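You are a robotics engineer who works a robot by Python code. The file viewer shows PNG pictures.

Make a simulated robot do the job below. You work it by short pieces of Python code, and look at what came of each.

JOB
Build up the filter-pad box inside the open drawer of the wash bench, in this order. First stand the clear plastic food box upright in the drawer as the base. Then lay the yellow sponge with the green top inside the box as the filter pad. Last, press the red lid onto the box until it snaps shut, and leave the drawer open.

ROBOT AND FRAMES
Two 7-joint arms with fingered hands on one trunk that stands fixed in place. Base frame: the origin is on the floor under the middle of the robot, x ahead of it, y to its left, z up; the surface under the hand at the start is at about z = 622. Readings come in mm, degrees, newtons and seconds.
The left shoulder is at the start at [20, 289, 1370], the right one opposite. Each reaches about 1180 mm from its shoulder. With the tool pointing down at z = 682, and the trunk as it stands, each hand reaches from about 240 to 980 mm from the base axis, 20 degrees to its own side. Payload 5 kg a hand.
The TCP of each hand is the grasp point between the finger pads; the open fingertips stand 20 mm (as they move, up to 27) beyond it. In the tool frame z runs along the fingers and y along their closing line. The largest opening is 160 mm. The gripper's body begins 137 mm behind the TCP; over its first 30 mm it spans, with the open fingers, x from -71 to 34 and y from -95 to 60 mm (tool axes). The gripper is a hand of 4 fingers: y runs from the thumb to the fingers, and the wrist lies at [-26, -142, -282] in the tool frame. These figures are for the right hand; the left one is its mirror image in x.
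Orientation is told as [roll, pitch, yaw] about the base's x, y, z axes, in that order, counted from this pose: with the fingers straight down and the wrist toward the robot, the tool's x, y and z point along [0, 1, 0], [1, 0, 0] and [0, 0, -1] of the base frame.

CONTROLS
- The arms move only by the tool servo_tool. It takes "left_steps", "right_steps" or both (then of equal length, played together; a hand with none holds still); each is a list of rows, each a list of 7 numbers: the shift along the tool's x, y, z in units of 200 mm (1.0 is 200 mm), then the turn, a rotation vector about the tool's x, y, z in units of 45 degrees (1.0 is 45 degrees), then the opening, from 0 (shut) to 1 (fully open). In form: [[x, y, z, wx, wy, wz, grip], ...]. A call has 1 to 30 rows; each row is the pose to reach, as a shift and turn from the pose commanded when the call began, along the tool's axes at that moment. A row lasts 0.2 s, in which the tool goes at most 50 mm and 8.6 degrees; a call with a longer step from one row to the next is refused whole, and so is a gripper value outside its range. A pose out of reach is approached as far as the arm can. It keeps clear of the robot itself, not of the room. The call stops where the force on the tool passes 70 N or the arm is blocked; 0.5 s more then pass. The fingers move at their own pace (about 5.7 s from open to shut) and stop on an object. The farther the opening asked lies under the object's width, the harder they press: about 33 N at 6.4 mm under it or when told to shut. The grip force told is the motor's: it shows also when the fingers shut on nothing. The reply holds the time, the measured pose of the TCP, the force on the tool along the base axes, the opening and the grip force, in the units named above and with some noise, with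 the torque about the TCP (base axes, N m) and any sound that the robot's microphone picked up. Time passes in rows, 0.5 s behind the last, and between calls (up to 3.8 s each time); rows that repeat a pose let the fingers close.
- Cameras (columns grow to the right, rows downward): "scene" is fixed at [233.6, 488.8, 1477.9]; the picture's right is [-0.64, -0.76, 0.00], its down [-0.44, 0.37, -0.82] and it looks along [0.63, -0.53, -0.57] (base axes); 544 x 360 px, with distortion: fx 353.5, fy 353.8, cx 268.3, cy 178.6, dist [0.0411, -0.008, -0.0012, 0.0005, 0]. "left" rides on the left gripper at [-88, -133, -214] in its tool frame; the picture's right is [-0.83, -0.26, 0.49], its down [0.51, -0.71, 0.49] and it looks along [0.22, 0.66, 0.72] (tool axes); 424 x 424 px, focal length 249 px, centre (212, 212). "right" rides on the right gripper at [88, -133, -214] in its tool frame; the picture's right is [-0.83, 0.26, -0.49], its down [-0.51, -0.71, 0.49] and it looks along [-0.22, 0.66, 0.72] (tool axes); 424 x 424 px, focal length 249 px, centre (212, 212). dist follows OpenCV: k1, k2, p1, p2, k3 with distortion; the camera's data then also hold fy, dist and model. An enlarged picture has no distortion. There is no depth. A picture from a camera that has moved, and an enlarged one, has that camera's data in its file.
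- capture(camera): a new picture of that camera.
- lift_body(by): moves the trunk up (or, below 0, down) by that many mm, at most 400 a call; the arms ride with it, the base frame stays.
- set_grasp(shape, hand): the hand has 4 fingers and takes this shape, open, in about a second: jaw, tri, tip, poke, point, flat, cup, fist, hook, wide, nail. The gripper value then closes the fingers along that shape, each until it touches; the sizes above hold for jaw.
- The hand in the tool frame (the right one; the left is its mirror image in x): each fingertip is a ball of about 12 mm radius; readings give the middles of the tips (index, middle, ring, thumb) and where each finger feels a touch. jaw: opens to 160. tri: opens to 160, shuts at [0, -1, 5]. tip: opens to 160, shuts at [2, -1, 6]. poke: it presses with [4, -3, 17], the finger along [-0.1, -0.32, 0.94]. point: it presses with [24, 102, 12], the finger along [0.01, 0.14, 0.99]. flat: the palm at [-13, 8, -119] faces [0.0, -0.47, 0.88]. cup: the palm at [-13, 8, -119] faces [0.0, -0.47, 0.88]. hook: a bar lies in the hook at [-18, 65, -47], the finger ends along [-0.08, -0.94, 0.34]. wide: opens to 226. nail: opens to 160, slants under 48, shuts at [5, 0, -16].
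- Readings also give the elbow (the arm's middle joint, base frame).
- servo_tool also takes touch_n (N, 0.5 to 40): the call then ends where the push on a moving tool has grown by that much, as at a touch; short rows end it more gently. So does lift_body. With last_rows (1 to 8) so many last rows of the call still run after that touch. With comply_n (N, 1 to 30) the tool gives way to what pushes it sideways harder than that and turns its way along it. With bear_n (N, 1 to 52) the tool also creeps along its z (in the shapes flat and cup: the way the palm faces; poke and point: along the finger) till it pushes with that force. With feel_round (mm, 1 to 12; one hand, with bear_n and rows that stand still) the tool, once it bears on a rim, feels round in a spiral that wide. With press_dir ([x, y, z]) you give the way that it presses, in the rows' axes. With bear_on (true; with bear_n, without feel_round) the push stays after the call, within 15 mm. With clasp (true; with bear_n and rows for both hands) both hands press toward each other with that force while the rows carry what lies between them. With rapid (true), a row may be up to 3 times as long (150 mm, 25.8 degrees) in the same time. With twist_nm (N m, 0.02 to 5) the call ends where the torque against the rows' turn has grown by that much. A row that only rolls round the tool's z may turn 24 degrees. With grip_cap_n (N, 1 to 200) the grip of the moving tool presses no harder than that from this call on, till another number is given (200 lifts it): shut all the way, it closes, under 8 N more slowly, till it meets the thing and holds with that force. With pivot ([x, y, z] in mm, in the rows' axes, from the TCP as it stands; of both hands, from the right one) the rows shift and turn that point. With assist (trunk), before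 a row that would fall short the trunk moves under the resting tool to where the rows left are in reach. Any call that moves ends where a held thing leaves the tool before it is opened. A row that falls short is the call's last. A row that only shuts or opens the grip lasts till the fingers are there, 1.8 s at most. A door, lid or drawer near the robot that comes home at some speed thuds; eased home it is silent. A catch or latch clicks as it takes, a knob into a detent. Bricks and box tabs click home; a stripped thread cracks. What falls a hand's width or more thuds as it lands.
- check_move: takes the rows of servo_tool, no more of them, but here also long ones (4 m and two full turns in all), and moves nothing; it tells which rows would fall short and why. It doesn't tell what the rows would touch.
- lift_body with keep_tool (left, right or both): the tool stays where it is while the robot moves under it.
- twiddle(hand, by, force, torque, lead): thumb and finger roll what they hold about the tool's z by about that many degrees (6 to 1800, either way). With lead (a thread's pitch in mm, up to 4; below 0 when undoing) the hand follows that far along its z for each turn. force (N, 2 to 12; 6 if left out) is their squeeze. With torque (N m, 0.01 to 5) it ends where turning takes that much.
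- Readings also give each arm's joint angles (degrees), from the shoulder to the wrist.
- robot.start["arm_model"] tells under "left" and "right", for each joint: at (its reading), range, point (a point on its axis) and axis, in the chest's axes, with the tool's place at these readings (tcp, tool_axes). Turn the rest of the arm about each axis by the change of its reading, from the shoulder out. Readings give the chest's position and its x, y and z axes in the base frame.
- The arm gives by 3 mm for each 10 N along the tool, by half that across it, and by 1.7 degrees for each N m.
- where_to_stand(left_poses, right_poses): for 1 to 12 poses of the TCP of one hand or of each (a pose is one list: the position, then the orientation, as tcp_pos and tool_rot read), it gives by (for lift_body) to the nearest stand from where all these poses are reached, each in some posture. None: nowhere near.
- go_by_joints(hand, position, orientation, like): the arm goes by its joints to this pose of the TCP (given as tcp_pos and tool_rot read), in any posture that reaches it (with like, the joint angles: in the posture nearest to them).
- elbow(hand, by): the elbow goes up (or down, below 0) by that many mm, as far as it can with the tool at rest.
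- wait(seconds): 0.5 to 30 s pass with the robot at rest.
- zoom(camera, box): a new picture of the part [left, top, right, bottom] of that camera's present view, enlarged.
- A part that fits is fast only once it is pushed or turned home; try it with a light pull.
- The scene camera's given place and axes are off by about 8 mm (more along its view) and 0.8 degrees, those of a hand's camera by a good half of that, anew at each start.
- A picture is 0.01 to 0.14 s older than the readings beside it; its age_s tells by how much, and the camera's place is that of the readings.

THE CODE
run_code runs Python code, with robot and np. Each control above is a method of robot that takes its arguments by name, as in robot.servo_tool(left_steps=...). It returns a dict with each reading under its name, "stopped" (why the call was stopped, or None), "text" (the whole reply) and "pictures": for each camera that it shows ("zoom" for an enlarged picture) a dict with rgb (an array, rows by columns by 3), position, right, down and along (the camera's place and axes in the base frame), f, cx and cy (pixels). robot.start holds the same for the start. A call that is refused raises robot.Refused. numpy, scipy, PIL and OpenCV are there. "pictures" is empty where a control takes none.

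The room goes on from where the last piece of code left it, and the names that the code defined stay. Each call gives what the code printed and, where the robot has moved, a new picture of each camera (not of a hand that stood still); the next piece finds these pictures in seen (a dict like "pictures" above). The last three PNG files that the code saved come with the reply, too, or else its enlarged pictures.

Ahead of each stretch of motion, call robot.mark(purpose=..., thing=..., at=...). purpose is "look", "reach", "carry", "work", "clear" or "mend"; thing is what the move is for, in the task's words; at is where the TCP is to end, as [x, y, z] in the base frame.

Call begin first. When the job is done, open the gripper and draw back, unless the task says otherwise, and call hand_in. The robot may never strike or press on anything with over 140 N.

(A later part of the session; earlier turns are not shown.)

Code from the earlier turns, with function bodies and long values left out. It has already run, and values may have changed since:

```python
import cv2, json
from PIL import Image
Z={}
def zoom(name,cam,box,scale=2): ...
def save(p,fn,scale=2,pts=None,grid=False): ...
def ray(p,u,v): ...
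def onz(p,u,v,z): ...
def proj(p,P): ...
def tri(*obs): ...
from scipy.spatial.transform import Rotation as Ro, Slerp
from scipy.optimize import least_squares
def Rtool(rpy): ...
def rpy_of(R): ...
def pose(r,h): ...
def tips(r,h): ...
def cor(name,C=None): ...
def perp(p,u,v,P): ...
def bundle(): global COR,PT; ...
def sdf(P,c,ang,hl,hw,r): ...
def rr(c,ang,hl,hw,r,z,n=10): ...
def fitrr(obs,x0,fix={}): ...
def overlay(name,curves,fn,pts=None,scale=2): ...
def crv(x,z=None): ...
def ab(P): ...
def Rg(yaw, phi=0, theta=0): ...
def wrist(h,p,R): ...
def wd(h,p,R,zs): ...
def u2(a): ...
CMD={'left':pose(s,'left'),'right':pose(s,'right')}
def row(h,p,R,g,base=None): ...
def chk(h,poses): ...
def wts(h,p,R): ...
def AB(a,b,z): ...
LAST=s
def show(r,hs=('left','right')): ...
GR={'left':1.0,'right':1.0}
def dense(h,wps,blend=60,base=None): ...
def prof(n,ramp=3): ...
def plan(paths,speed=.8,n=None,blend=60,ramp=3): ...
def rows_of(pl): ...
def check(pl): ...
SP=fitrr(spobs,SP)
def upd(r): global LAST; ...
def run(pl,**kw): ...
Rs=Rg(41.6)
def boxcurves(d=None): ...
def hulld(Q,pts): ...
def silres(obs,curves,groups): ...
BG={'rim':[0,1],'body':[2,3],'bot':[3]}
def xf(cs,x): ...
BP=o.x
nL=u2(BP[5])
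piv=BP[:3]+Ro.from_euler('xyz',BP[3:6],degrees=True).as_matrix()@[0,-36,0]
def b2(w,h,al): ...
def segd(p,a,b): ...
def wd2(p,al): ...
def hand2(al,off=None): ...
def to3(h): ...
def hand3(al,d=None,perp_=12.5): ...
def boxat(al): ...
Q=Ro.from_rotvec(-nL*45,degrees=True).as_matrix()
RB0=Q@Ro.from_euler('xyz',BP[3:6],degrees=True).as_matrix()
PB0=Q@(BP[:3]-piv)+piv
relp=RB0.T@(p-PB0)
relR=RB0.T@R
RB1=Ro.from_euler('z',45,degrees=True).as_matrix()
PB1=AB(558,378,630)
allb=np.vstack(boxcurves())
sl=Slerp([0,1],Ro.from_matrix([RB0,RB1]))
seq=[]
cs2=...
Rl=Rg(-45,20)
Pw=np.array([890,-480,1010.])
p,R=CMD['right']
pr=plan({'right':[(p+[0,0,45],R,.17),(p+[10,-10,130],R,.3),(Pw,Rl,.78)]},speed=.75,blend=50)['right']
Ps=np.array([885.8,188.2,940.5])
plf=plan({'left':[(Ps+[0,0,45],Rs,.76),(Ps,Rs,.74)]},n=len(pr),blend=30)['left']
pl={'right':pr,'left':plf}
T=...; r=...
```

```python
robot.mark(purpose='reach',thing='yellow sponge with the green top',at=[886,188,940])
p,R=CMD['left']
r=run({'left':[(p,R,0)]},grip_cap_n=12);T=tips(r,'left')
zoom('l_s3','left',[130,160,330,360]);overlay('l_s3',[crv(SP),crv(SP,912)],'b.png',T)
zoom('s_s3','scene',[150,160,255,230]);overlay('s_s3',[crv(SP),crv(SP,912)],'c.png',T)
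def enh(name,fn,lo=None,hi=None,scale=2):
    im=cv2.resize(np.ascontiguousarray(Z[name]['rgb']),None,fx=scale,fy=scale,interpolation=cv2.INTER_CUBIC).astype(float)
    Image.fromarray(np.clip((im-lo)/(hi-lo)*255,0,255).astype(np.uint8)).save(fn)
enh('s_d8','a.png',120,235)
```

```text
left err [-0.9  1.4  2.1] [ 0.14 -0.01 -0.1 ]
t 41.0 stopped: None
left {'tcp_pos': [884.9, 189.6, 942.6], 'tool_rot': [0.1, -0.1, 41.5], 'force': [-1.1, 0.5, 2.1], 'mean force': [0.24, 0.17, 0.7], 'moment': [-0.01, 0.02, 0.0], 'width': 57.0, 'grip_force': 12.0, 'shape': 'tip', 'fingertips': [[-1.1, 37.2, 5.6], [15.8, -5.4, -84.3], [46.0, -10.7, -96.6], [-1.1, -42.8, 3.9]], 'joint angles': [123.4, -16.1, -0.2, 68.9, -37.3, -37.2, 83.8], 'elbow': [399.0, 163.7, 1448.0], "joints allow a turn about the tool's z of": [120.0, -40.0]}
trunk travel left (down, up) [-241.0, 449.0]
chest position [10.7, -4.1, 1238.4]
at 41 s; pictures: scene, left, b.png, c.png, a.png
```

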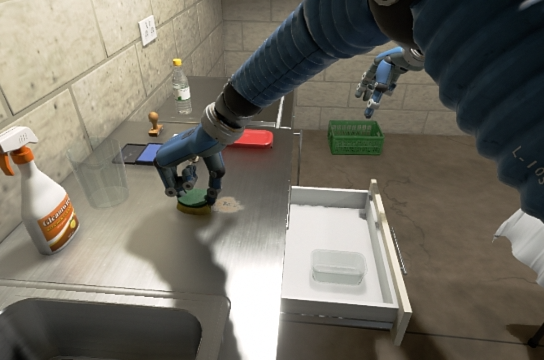

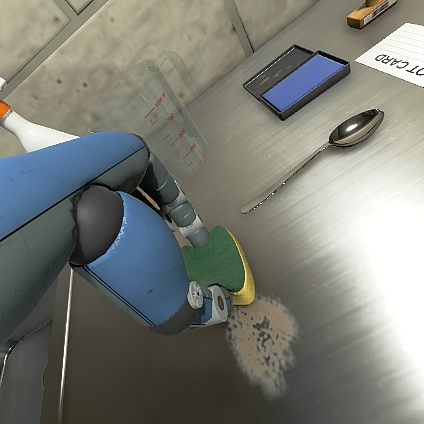

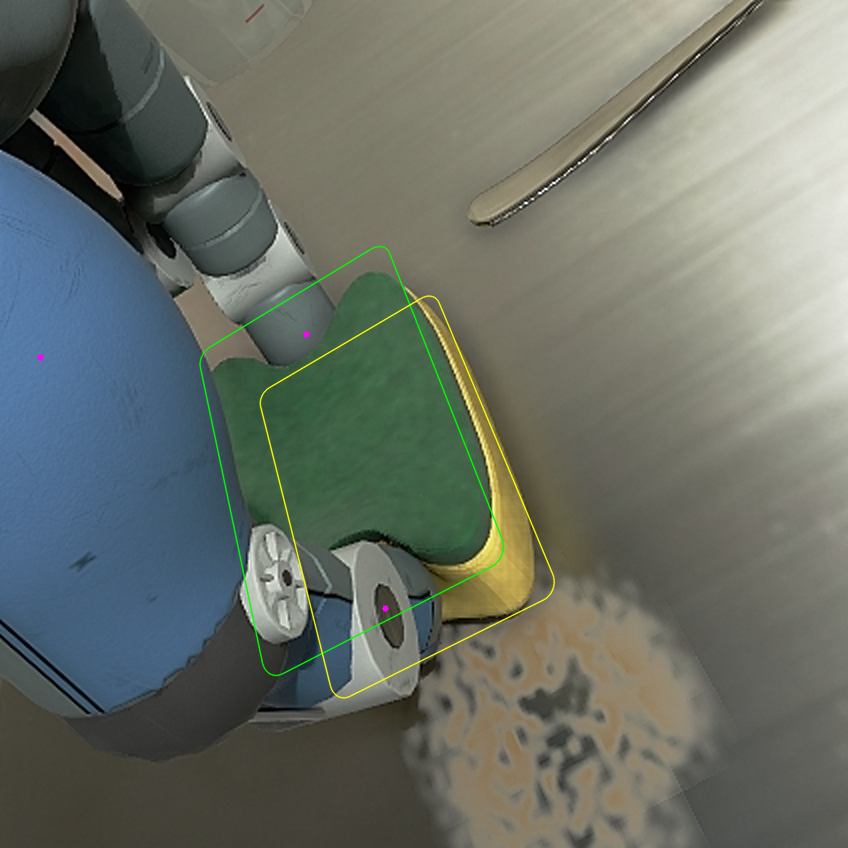

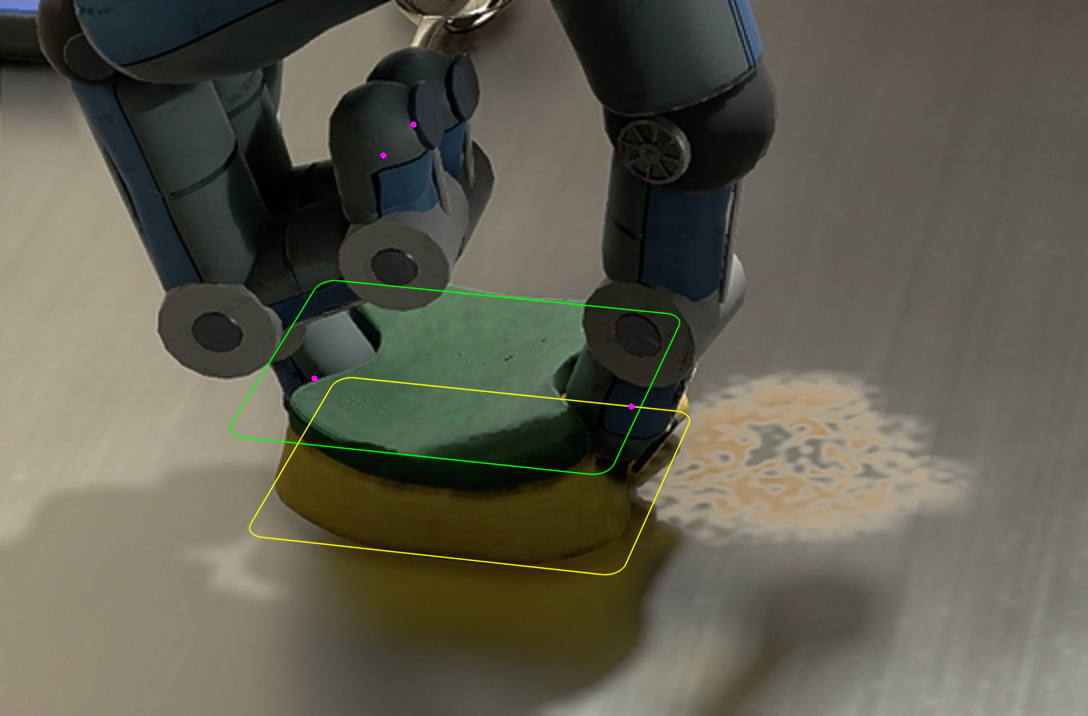

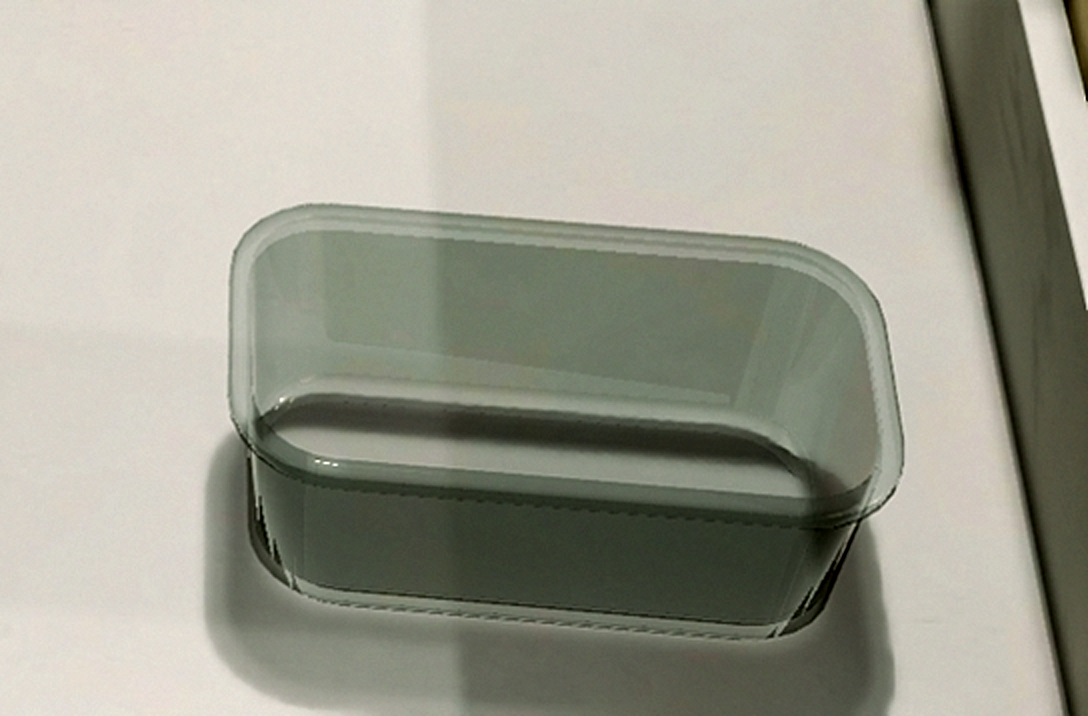

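```python
obs8={('s_d8','rim'):[(229,300),(229,400),(233,252),(265,217),(320,204),(450,213),(600,226),(780,240),(830,258),(870,292),(888,335),(902,440),(896,490),(860,521),(800,526),(600,508),(350,486)],
('s_d8','body'):[(248,470),(248,520),(262,562),(320,600),(500,617),(700,635),(770,638),(820,615),(845,560)]}
def fitbox(obs,x0,z=624,dims=None):
    f=lambda x:silres(obs,xf(boxcurves(dims),[x[0],x[1],z,0,0,x[2]]),BG)
    o=least_squares(f,x0,loss='soft_l1');print(o.x.round(1),o.fun.round(1));return np.array([o.x[0],o.x[1],z,0,0,o.x[2]])
B2=fitbox(obs8,[660,-130,45]);print(ab(B2[:3]))
cs2=xf(boxcurves(),B2)
Rs2=Rg(B2[5]);Pt=np.array([B2[0],B2[1],730.])
p,R=CMD['left']
pl=plan({'left':[(p+[0,0,55],R,0),(Pt+[0,0,265],Rs2,0),(Pt,Rs2,0)]},speed=.65,blend=75)
print([ab(q[0]) for q in pl['left']])
robot.mark(purpose='carry',thing='yellow sponge into the box',at=[float(B2[0].round()),float(B2[1].round()),656])
if check(pl):
    r=run(pl);T=tips(r,'left')
    zoom('l_s4','left',[130,160,350,380]);overlay('l_s4',cs2,'b.png',T)
    zoom('s_s4','scene',[285,215,396,289]);overlay('s_s4',cs2,'c.png',T)
```

```text
[ 659.4 -130.2   44.2] [ 1.1  0.8  1.2  0.5 -0.4 -0.2 -0.3  0.2  0.1  0.3  0.9  0.5  1.2  1.  -0.2 -0.2 -0.1  0.5  0.4 -0.5  0.1  0.1 -0.  -0.6 -0.2  0.5]
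[557.7 375.1 624. ]
[array([492. , 760.3, 950.8]), array([492. , 760. , 971.5]), array([495.9, 737.4, 990. ]), array([501. , 707.3, 994.8]), array([506.2, 676.7, 995.4]), array([511.4, 646.1, 995.4]), array([516.6, 615.6, 995.3]), array([521.9, 585. , 995.3]), array([527.1, 554.4, 995.2]), array([532.3, 523.9, 995.2]), array([537.5, 493.3, 995.2]), array([542.7, 462.7, 995.1]), array([547.9, 432.2, 993.9]), array([552.8, 403.4, 984.1]), array([556.3, 383.2, 961.4]), array([557.6, 375.6, 931.6]), array([557.7, 375.1, 900.6]), array([557.7, 375.1, 869.6]), array([557.7, 375.1, 838.5]), array([557.7, 375.1, 807.5]), array([557.7, 375.1, 776.5]), array([557.7, 375.1, 753.3]), array([557.7, 375.1, 737.8]), array([557.7, 375.1, 730. ])]
{'left': 24} every row is in reach
left fingertips at the last pose, as now bent (base frame): [[683.0, -108.0, 725.0], [644.0, -124.0, 822.0], [621.0, -105.0, 832.0], [631.0, -158.0, 727.0]]
left err [148.2 209.8 269.2] [ 0.42 -0.15 -1.8 ]
t 43.4 stopped: stopped in row 7 (left hand): the held thing left the tool; the commanded pose is now the measured one
left {'tcp_pos': [807.6, 79.6, 999.2], 'tool_rot': [0.2, -0.4, 42.4], 'force': [0.3, 0.8, 0.6], 'moment': [0.04, 0.07, 0.01], 'width': 13.2, 'grip_force': 0.0, 'shape': 'tip', 'fingertips': [[-2.6, 18.5, 7.5], [15.0, -6.0, -74.1], [44.8, -11.3, -87.1], [-0.4, -20.6, 5.3]], 'joint angles': [132.1, -13.6, 21.0, 77.9, -56.6, -51.0, 102.3], 'elbow': [359.6, 170.7, 1503.7], "joints allow a turn about the tool's z of": [150.0, -50.0]}
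trunk travel left (down, up) [-242.0, 448.0]
chest position [11.0, -3.6, 1239.6]
stopped in row 7 (left hand) the held thing left the tool; the commanded pose is now the measured one
at 44 s; pictures: scene, left, b.png, c.png
```

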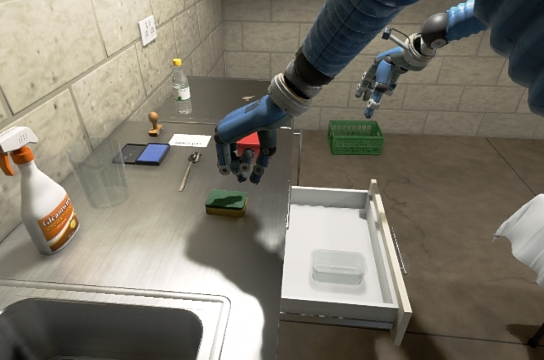

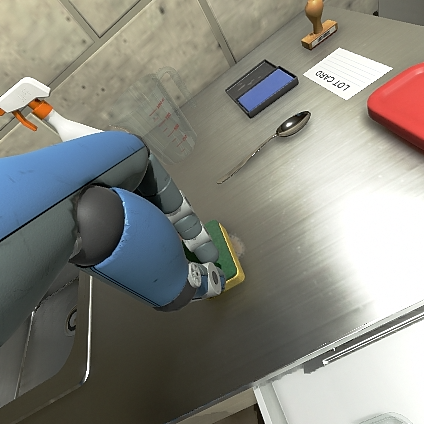

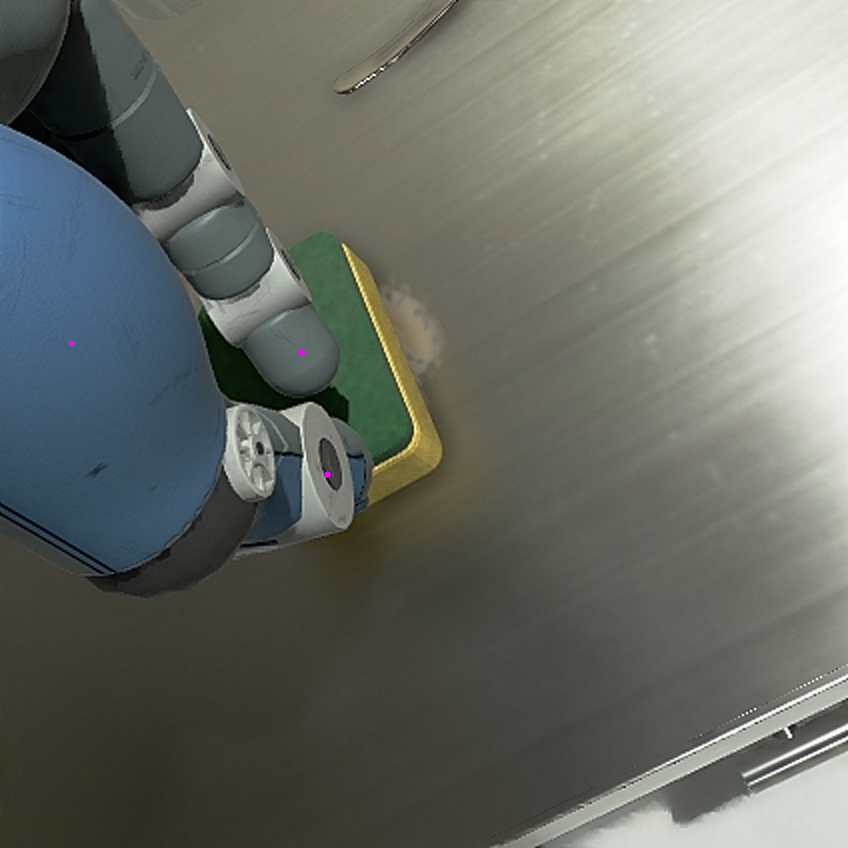

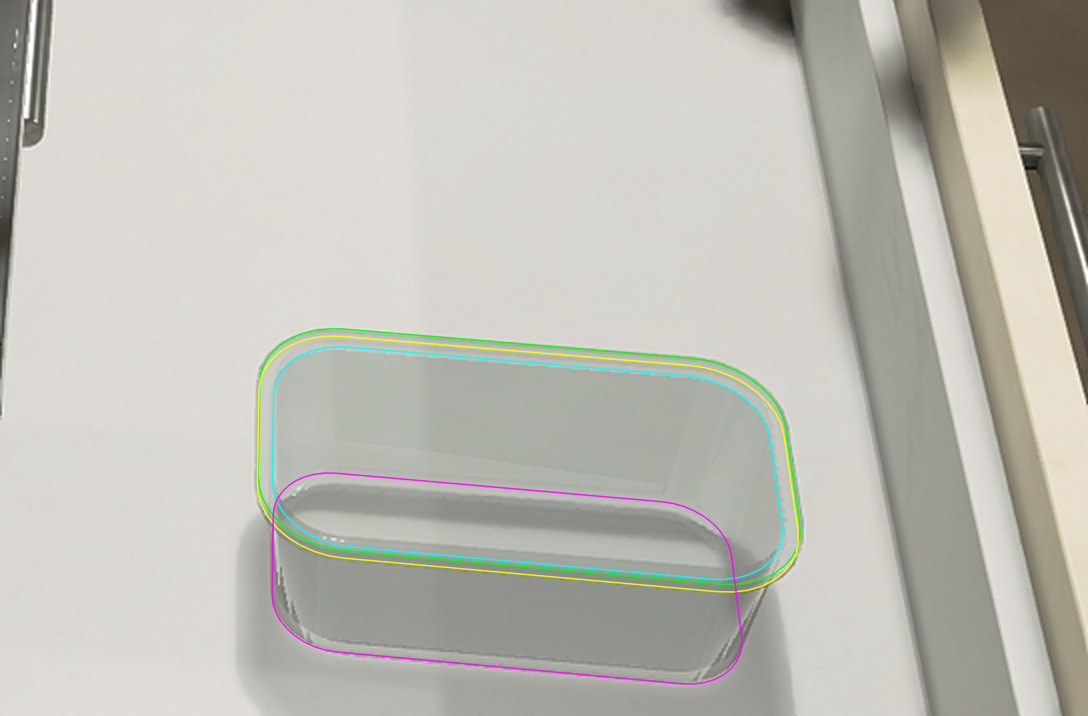

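```python
save(zoom('s_s5','scene',[182,172,272,232]),'a.png')
save(zoom('l_s5','left',[170,200,280,310]),'b.png')
```

```text
at 44 s; pictures: a.png, b.png
```

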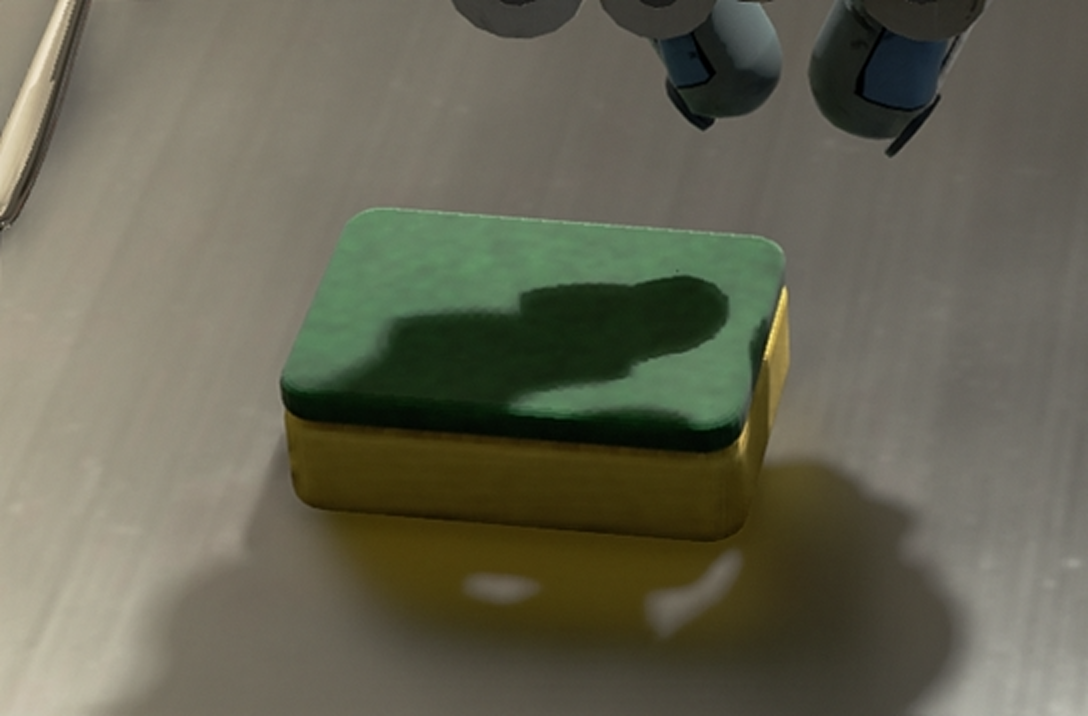

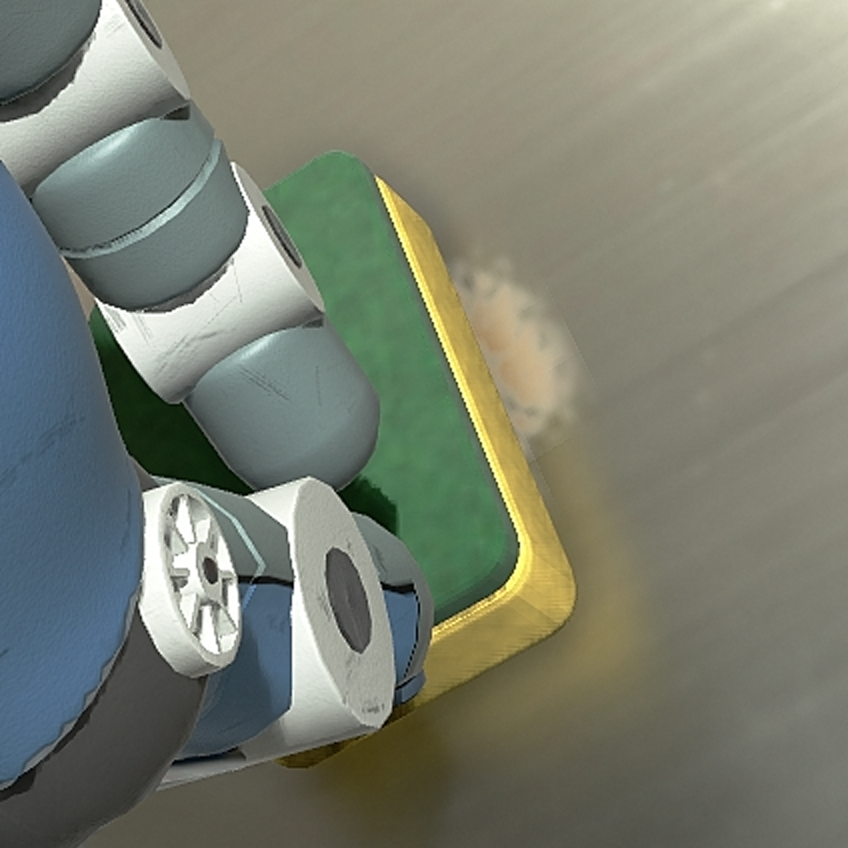

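```python
sp5={'s_s5':[(284,372),(315,300),(347,225),(385,208),(560,220),(750,235),(784,255),(768,325),(745,408),(705,427),(500,410),(315,395)],
'l_s5':[(280,181),(330,152),(365,172),(420,315),(480,470),(503,550),(470,593)]}
SP2=fitrr(sp5,[835,133,43,47,32,7.2,942.5],fix={3:47,4:31.9,5:7.2,6:942.5})
Rs=Rg(SP2[2]);Ps=np.array([SP2[0],SP2[1],934.])
robot.mark(purpose='mend',thing='yellow sponge with the green top',at=list(map(float,Ps.round())))
GR['left']=.72
a_=plan({'left':[(Ps+[0,0,38],Rs,.72)]},n=17)['left']
r=run({'left':a_})
if r['left_width']>108 and not r['stopped']:
    r=run(plan({'left':[(Ps,Rs,.72)]},speed=.3))
T=tips(r,'left');print(T)
zoom('l_s6','left',[130,160,330,360]);overlay('l_s6',[crv(SP2),crv(SP2,912)],'b.png',T)
zoom('s_s6','scene',[175,165,280,235]);overlay('s_s6',[crv(SP2),crv(SP2,912)],'c.png',T)
```

```text
[829.7 130.3  43.5  47.   31.9   7.2 942.5] rms 0.23
left err [-0.6  0.4  0.8] [ 0.07 -0.07 -0.04]
t 47.3 stopped: None
left {'tcp_pos': [829.1, 130.7, 972.8], 'tool_rot': [0.0, -0.1, 43.5], 'force': [0.1, -0.9, -0.3], 'moment': [0.0, 0.0, 0.02], 'width': 115.3, 'grip_force': 0.1, 'shape': 'tip', 'fingertips': [[-0.4, 68.5, 6.7], [15.0, -6.0, -74.1], [44.8, -11.3, -87.1], [0.0, -71.7, 5.9]], 'joint angles': [129.2, -11.2, 17.1, 77.3, -57.6, -47.4, 101.5], 'elbow': [381.8, 192.7, 1490.7], "joints allow a turn about the tool's z of": [140.0, -50.0]}
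trunk travel left (down, up) [-242.0, 448.0]
chest position [11.1, -3.3, 1239.6]
left err [-0.2 -0.4 -0.1] [ 0.07 -0.07 -0.04]
t 48.6 stopped: None
left {'tcp_pos': [829.5, 129.9, 933.9], 'tool_rot': [0.0, -0.1, 43.5], 'force': [0.0, 0.6, -0.2], 'moment': [-0.02, -0.03, -0.03], 'width': 115.3, 'grip_force': 0.1, 'shape': 'tip', 'fingertips': [[-0.4, 68.5, 6.7], [15.0, -6.0, -74.1], [44.8, -11.3, -87.1], [0.0, -71.7, 5.9]], 'joint angles': [126.2, -11.9, 16.1, 77.0, -59.7, -45.6, 104.5], 'elbow': [390.6, 183.6, 1466.4], "joints allow a turn about the tool's z of": [140.0, -50.0]}
trunk travel left (down, up) [-242.0, 448.0]
chest position [11.2, -3.4, 1239.1]
[[ 879.47189288  176.77011628  927.3195652 ]
 [ 814.72862995  136.56147031 1007.98941517]
 [ 790.35472707  154.51373461 1020.98014513]
 [ 777.49820631   80.55214038  927.87486894]]
at 49 s; pictures: scene, left, b.png, c.png
```

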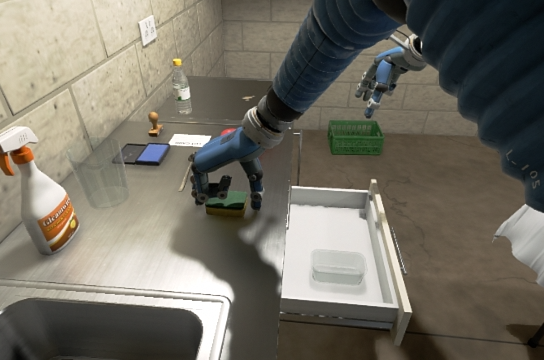

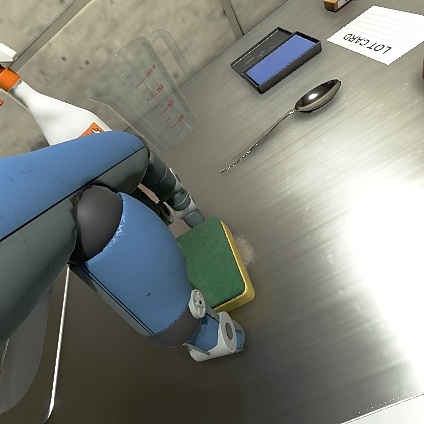

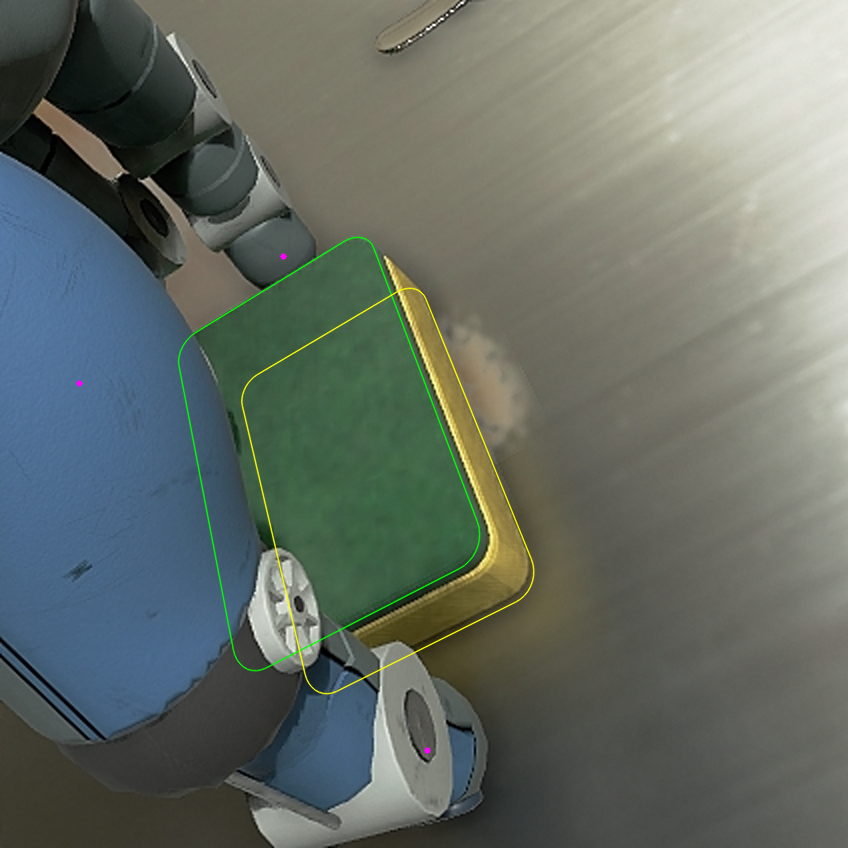

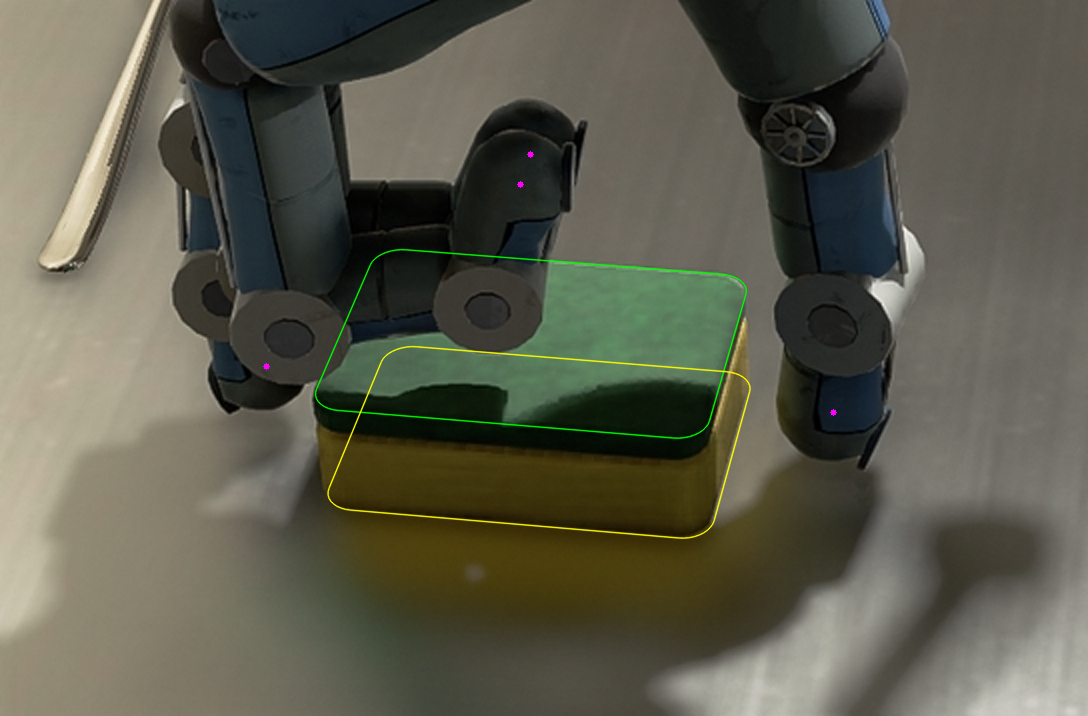

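```python
p,R=CMD['left'];gs=78/160
r=run({'left':[(p,R,gs)]},grip_cap_n=12);T=tips(r,'left')
zoom('l_s7','left',[130,160,330,360]);overlay('l_s7',[crv(SP2),crv(SP2,912)],'b.png',T)
zoom('s_s7','scene',[175,165,280,235]);overlay('s_s7',[crv(SP2),crv(SP2,912)],'c.png',T)
```

```text
left err [-0.3 -0.4  0.1] [ 0.07 -0.07 -0.04]
t 50.0 stopped: None
left {'tcp_pos': [829.4, 129.9, 934.1], 'tool_rot': [0.0, -0.1, 43.5], 'force': [-0.1, 0.4, 0.1], 'mean force': [-0.08, 0.16, -0.06], 'moment': [-0.02, 0.0, -0.02], 'width': 66.0, 'grip_force': 3.7, 'shape': 'tip', 'fingertips': [[-1.7, 41.7, 6.3], [14.8, -5.5, -84.0], [45.3, -10.8, -96.2], [-0.3, -51.4, 4.1]], 'joint angles': [126.2, -12.0, 16.0, 77.1, -59.8, -45.5, 104.5], 'elbow': [390.6, 183.6, 1466.4], "joints allow a turn about the tool's z of": [140.0, -50.0]}
trunk travel left (down, up) [-242.0, 448.0]
chest position [11.1, -3.4, 1239.1]
at 50 s; pictures: scene, left, b.png, c.png
```

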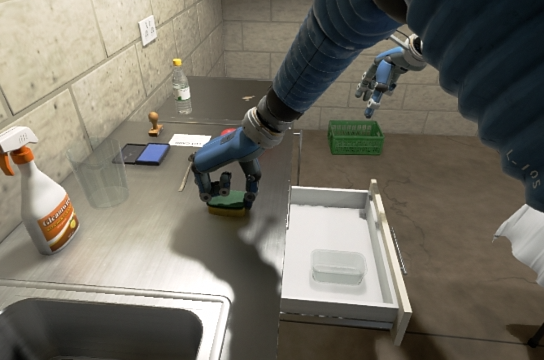

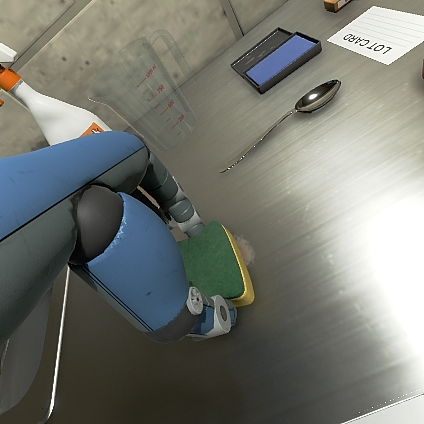

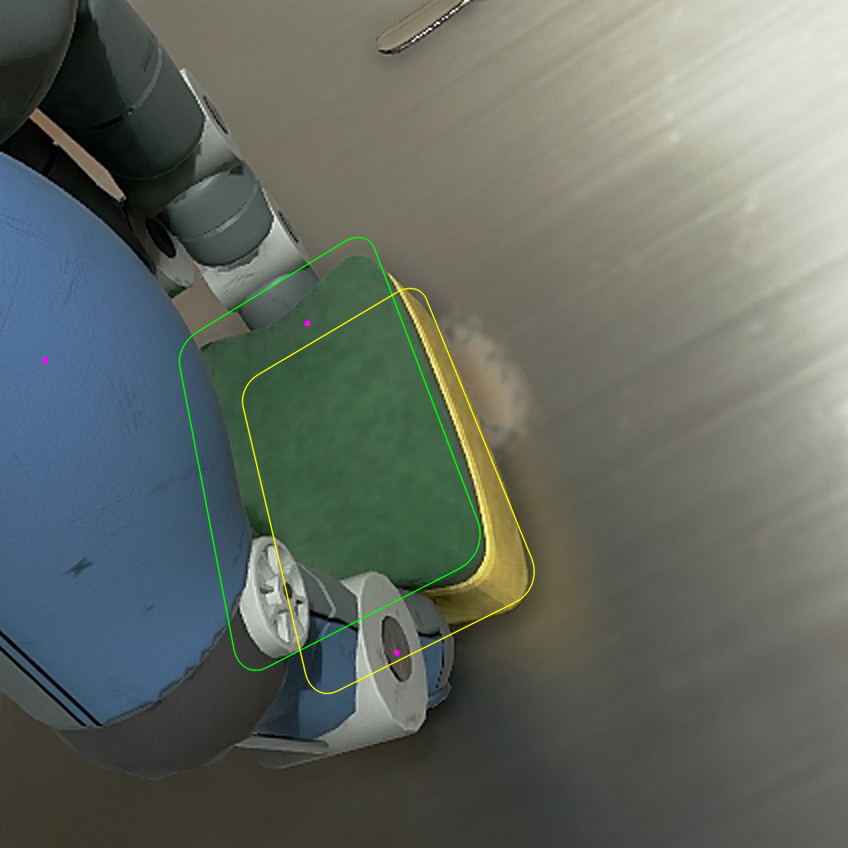

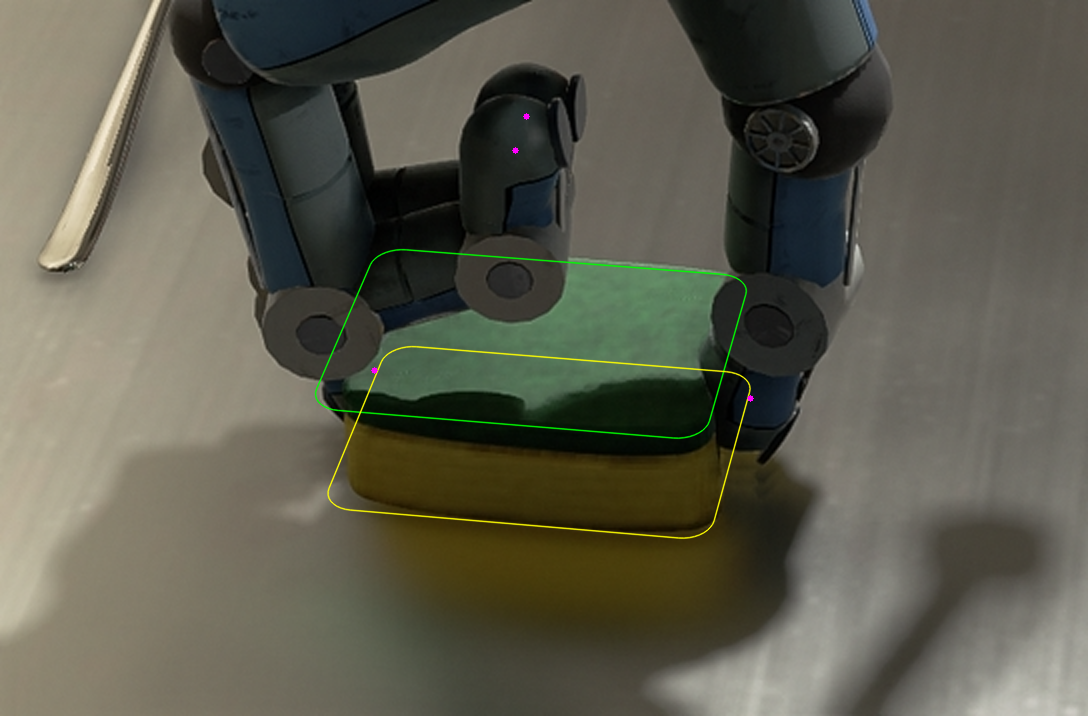

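```python
robot.mark(purpose='carry',thing='yellow sponge into the box',at=[float(B2[0].round()),float(B2[1].round()),662])
p,R=CMD['left']
r=run(plan({'left':[(p+[0,0,25],R,gs),(p+[-12,-18,32],R,gs)]},n=6),grip_cap_n=3.5);T=tips(r,'left')
d_=pose(r,'left')[0]-np.array([829.4,129.9,934.1])
zoom('l_s8','left',[130,160,330,360]);overlay('l_s8',[crv(SP2)+d_,crv(SP2,912)+d_],'b.png',T)
zoom('s_s8','scene',[175,155,280,225]);overlay('s_s8',[crv(SP2)+d_,crv(SP2,912)+d_],'c.png',T)
```

```text
left err [-0.5  1.2  0. ] [-0.14  0.14  0.16]
t 51.8 stopped: None
left {'tcp_pos': [817.2, 113.5, 966.0], 'tool_rot': [0.0, 0.2, 43.7], 'force': [-0.1, 0.0, -0.3], 'moment': [0.01, 0.02, -0.04], 'width': 61.7, 'grip_force': 0.7, 'shape': 'tip', 'fingertips': [[0.3, 44.3, 6.8], [15.0, -6.4, -76.3], [45.5, -11.3, -88.1], [1.2, -50.9, 5.4]], 'joint angles': [129.6, -12.5, 17.7, 78.4, -57.4, -47.4, 103.2], 'elbow': [378.2, 179.2, 1492.2], "joints allow a turn about the tool's z of": [150.0, -50.0]}
trunk travel left (down, up) [-242.0, 448.0]
chest position [10.9, -3.5, 1239.1]
at 52 s; pictures: scene, left, b.png, c.png
```

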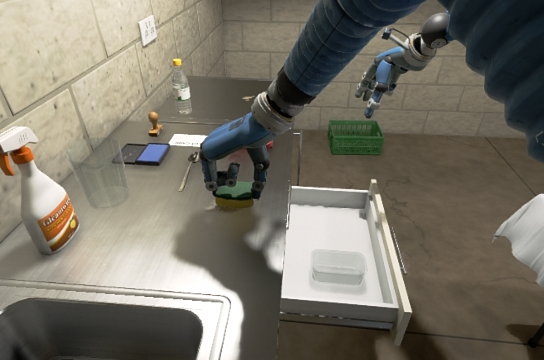

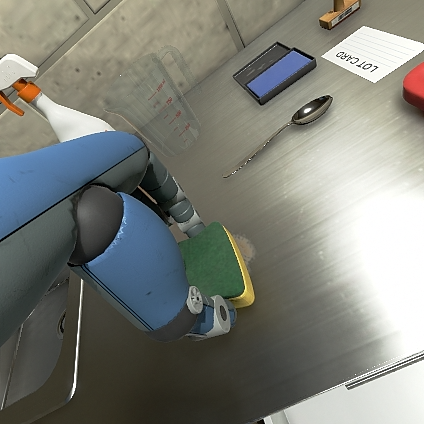

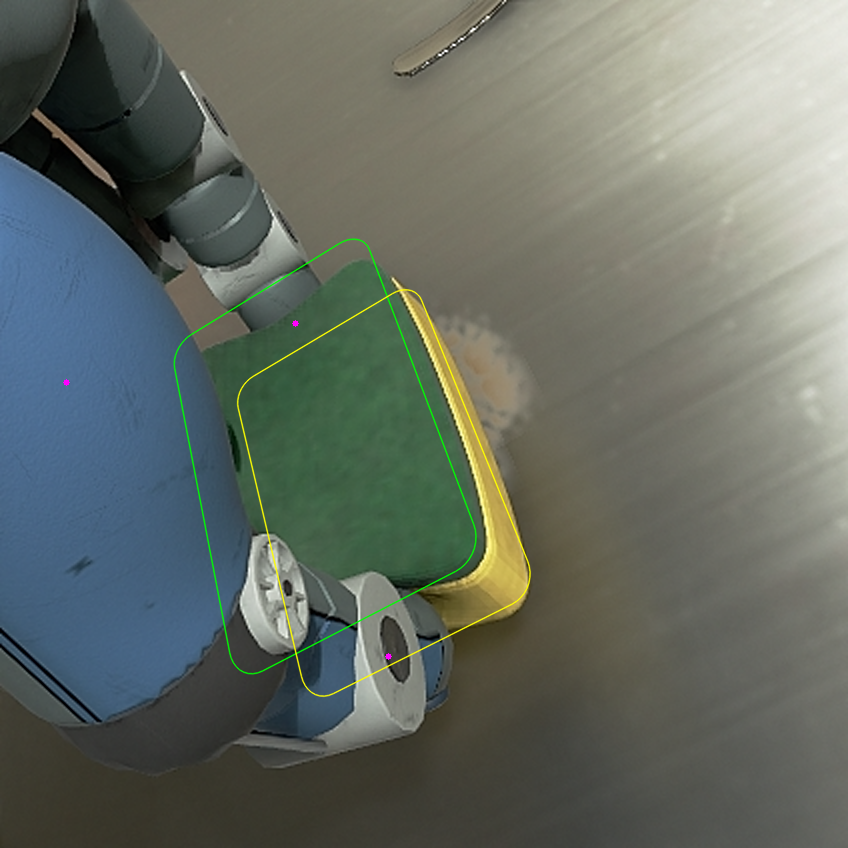

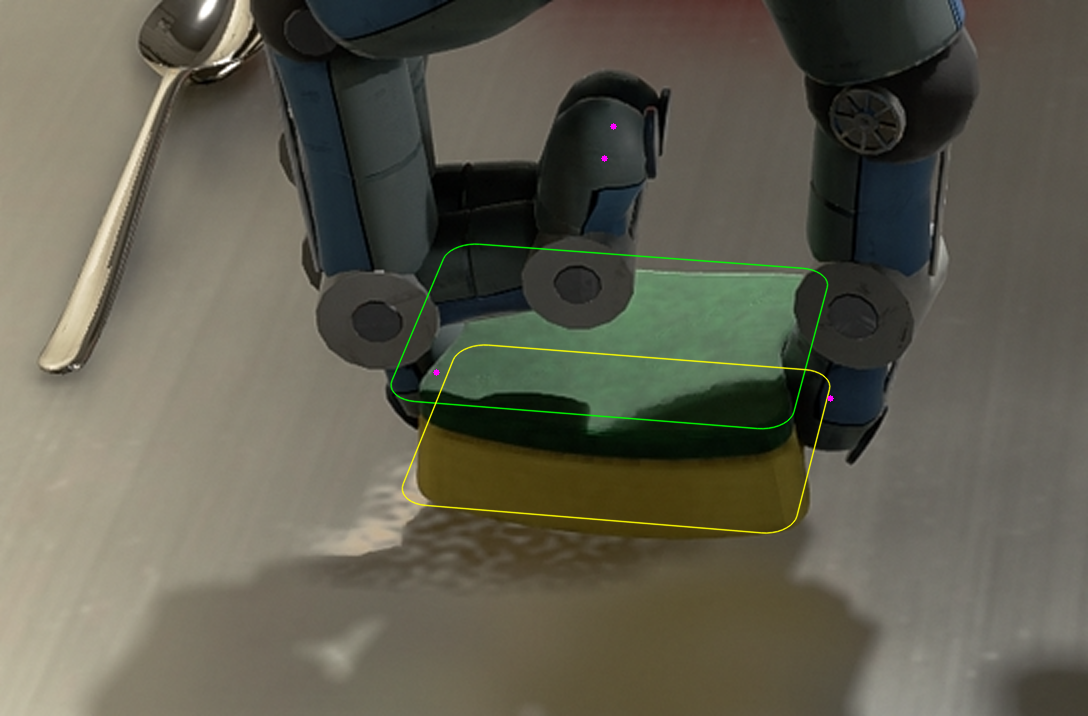

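```python
r=upd(robot.wait(seconds=1));show(r,['left']);T=tips(r,'left')
d_=pose(r,'left')[0]-np.array([829.4,129.9,934.1])
zoom('l_s9','left',[130,160,330,360]);overlay('l_s9',[crv(SP2)+d_,crv(SP2,912)+d_],'b.png',T)
zoom('s_s9','scene',[175,155,280,225]);overlay('s_s9',[crv(SP2)+d_,crv(SP2,912)+d_],'c.png',T)
```

```text
t 52.8 stopped: None
left {'tcp_pos': [817.1, 113.6, 965.7], 'tool_rot': [0.0, 0.3, 43.6], 'force': [-0.7, 0.1, -0.4], 'mean force': [-0.08, -0.15, 0.18], 'moment': [0.03, -0.01, 0.01], 'width': 61.7, 'grip_force': 0.5, 'shape': 'tip', 'fingertips': [[0.3, 44.3, 6.8], [15.0, -6.4, -76.3], [45.5, -11.3, -88.1], [1.2, -50.9, 5.4]], 'joint angles': [129.5, -12.4, 17.8, 78.3, -57.3, -47.5, 103.1], 'elbow': [376.9, 185.3, 1491.3]}
trunk travel left (down, up) [-242.0, 448.0]
chest position [11.0, -3.5, 1239.1]
at 53 s; pictures: scene, b.png, c.png
```

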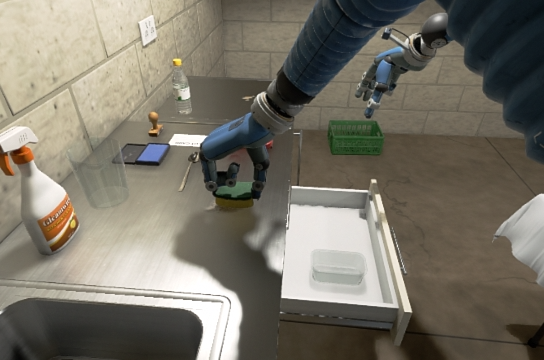

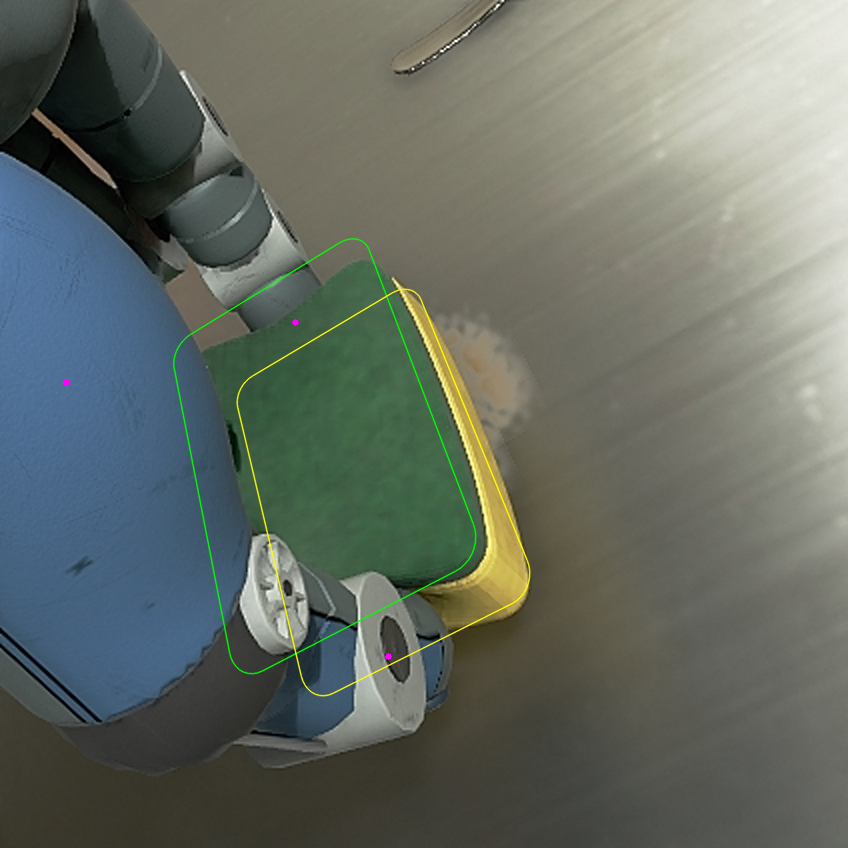

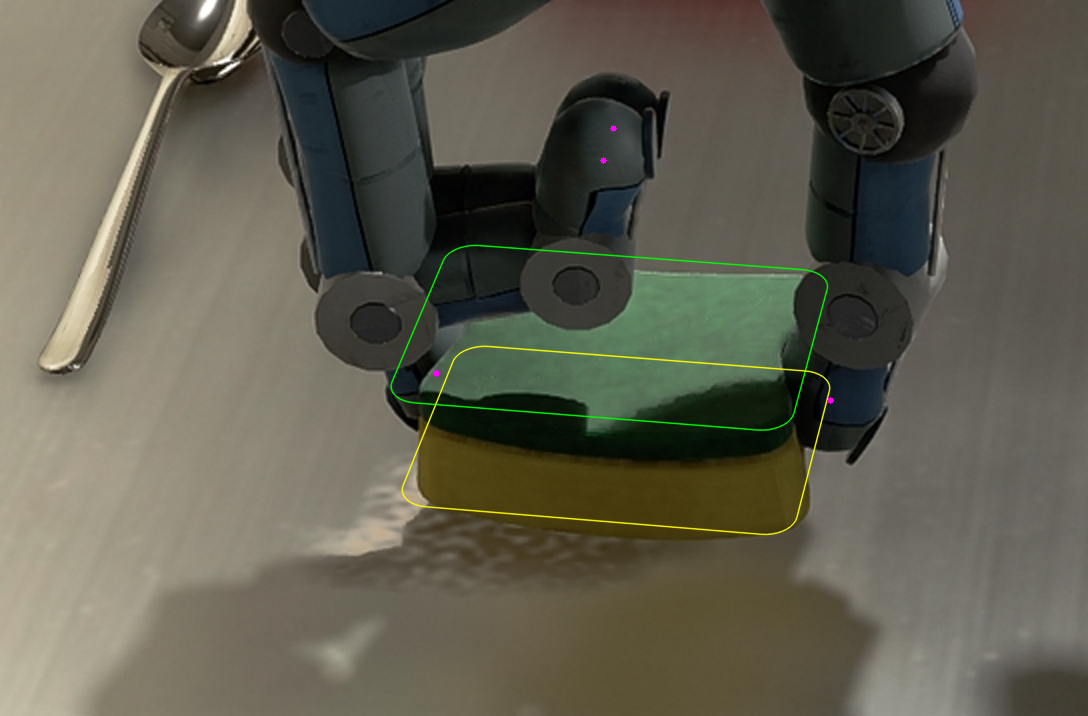

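```python
Pt=np.array([B2[0],B2[1],722.])+2*u2(B2[5])
pl=plan({'left':[(np.r_[Pt[:2],968],Rs2,gs),(Pt,Rs2,gs)]},speed=.55,blend=75)
if check(pl):
    r=run(pl);T=tips(r,'left')
    pm,Rm=pose(r,'left')
    spc=[rr(pm[:2]-3.3*Rm[:2,1],rpy_of(Rm)[2],42,33,7,pm[2]+dz) for dz in (6,-24.5)]
    zoom('l_s4','left',[130,160,350,380]);overlay('l_s4',cs2,'b.png',T)
    zoom('s_s4','scene',[285,215,396,289]);overlay('s_s4',cs2+spc,'c.png',T)
```

```text
{'left': 21} every row is in reach
left fingertips at the last pose, as now bent (base frame): [[692.0, -98.0, 715.0], [646.0, -123.0, 798.0], [621.0, -105.0, 811.0], [623.0, -164.0, 717.0]]
left err [-0.7 -2.3 -0.3] [ 0.14 -0.14  0.3 ]
t 57.6 stopped: None
left {'tcp_pos': [660.1, -131.1, 721.7], 'tool_rot': [0.0, -0.2, 44.5], 'force': [-0.6, 0.5, 0.0], 'moment': [0.04, -0.05, -0.02], 'width': 61.6, 'grip_force': 0.8, 'shape': 'tip', 'fingertips': [[0.3, 44.3, 6.8], [15.0, -6.4, -76.3], [45.5, -11.3, -88.1], [1.2, -50.9, 5.4]], 'joint angles': [90.9, -17.0, 53.7, 68.5, -104.3, -81.3, 136.4], 'elbow': [440.6, 127.1, 1227.5], "joints allow a turn about the tool's z of": [170.0, -30.0]}
trunk travel left (down, up) [-242.0, 448.0]
chest position [10.5, -6.1, 1240.7]
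at 58 s; pictures: scene, left, b.png, c.png
```

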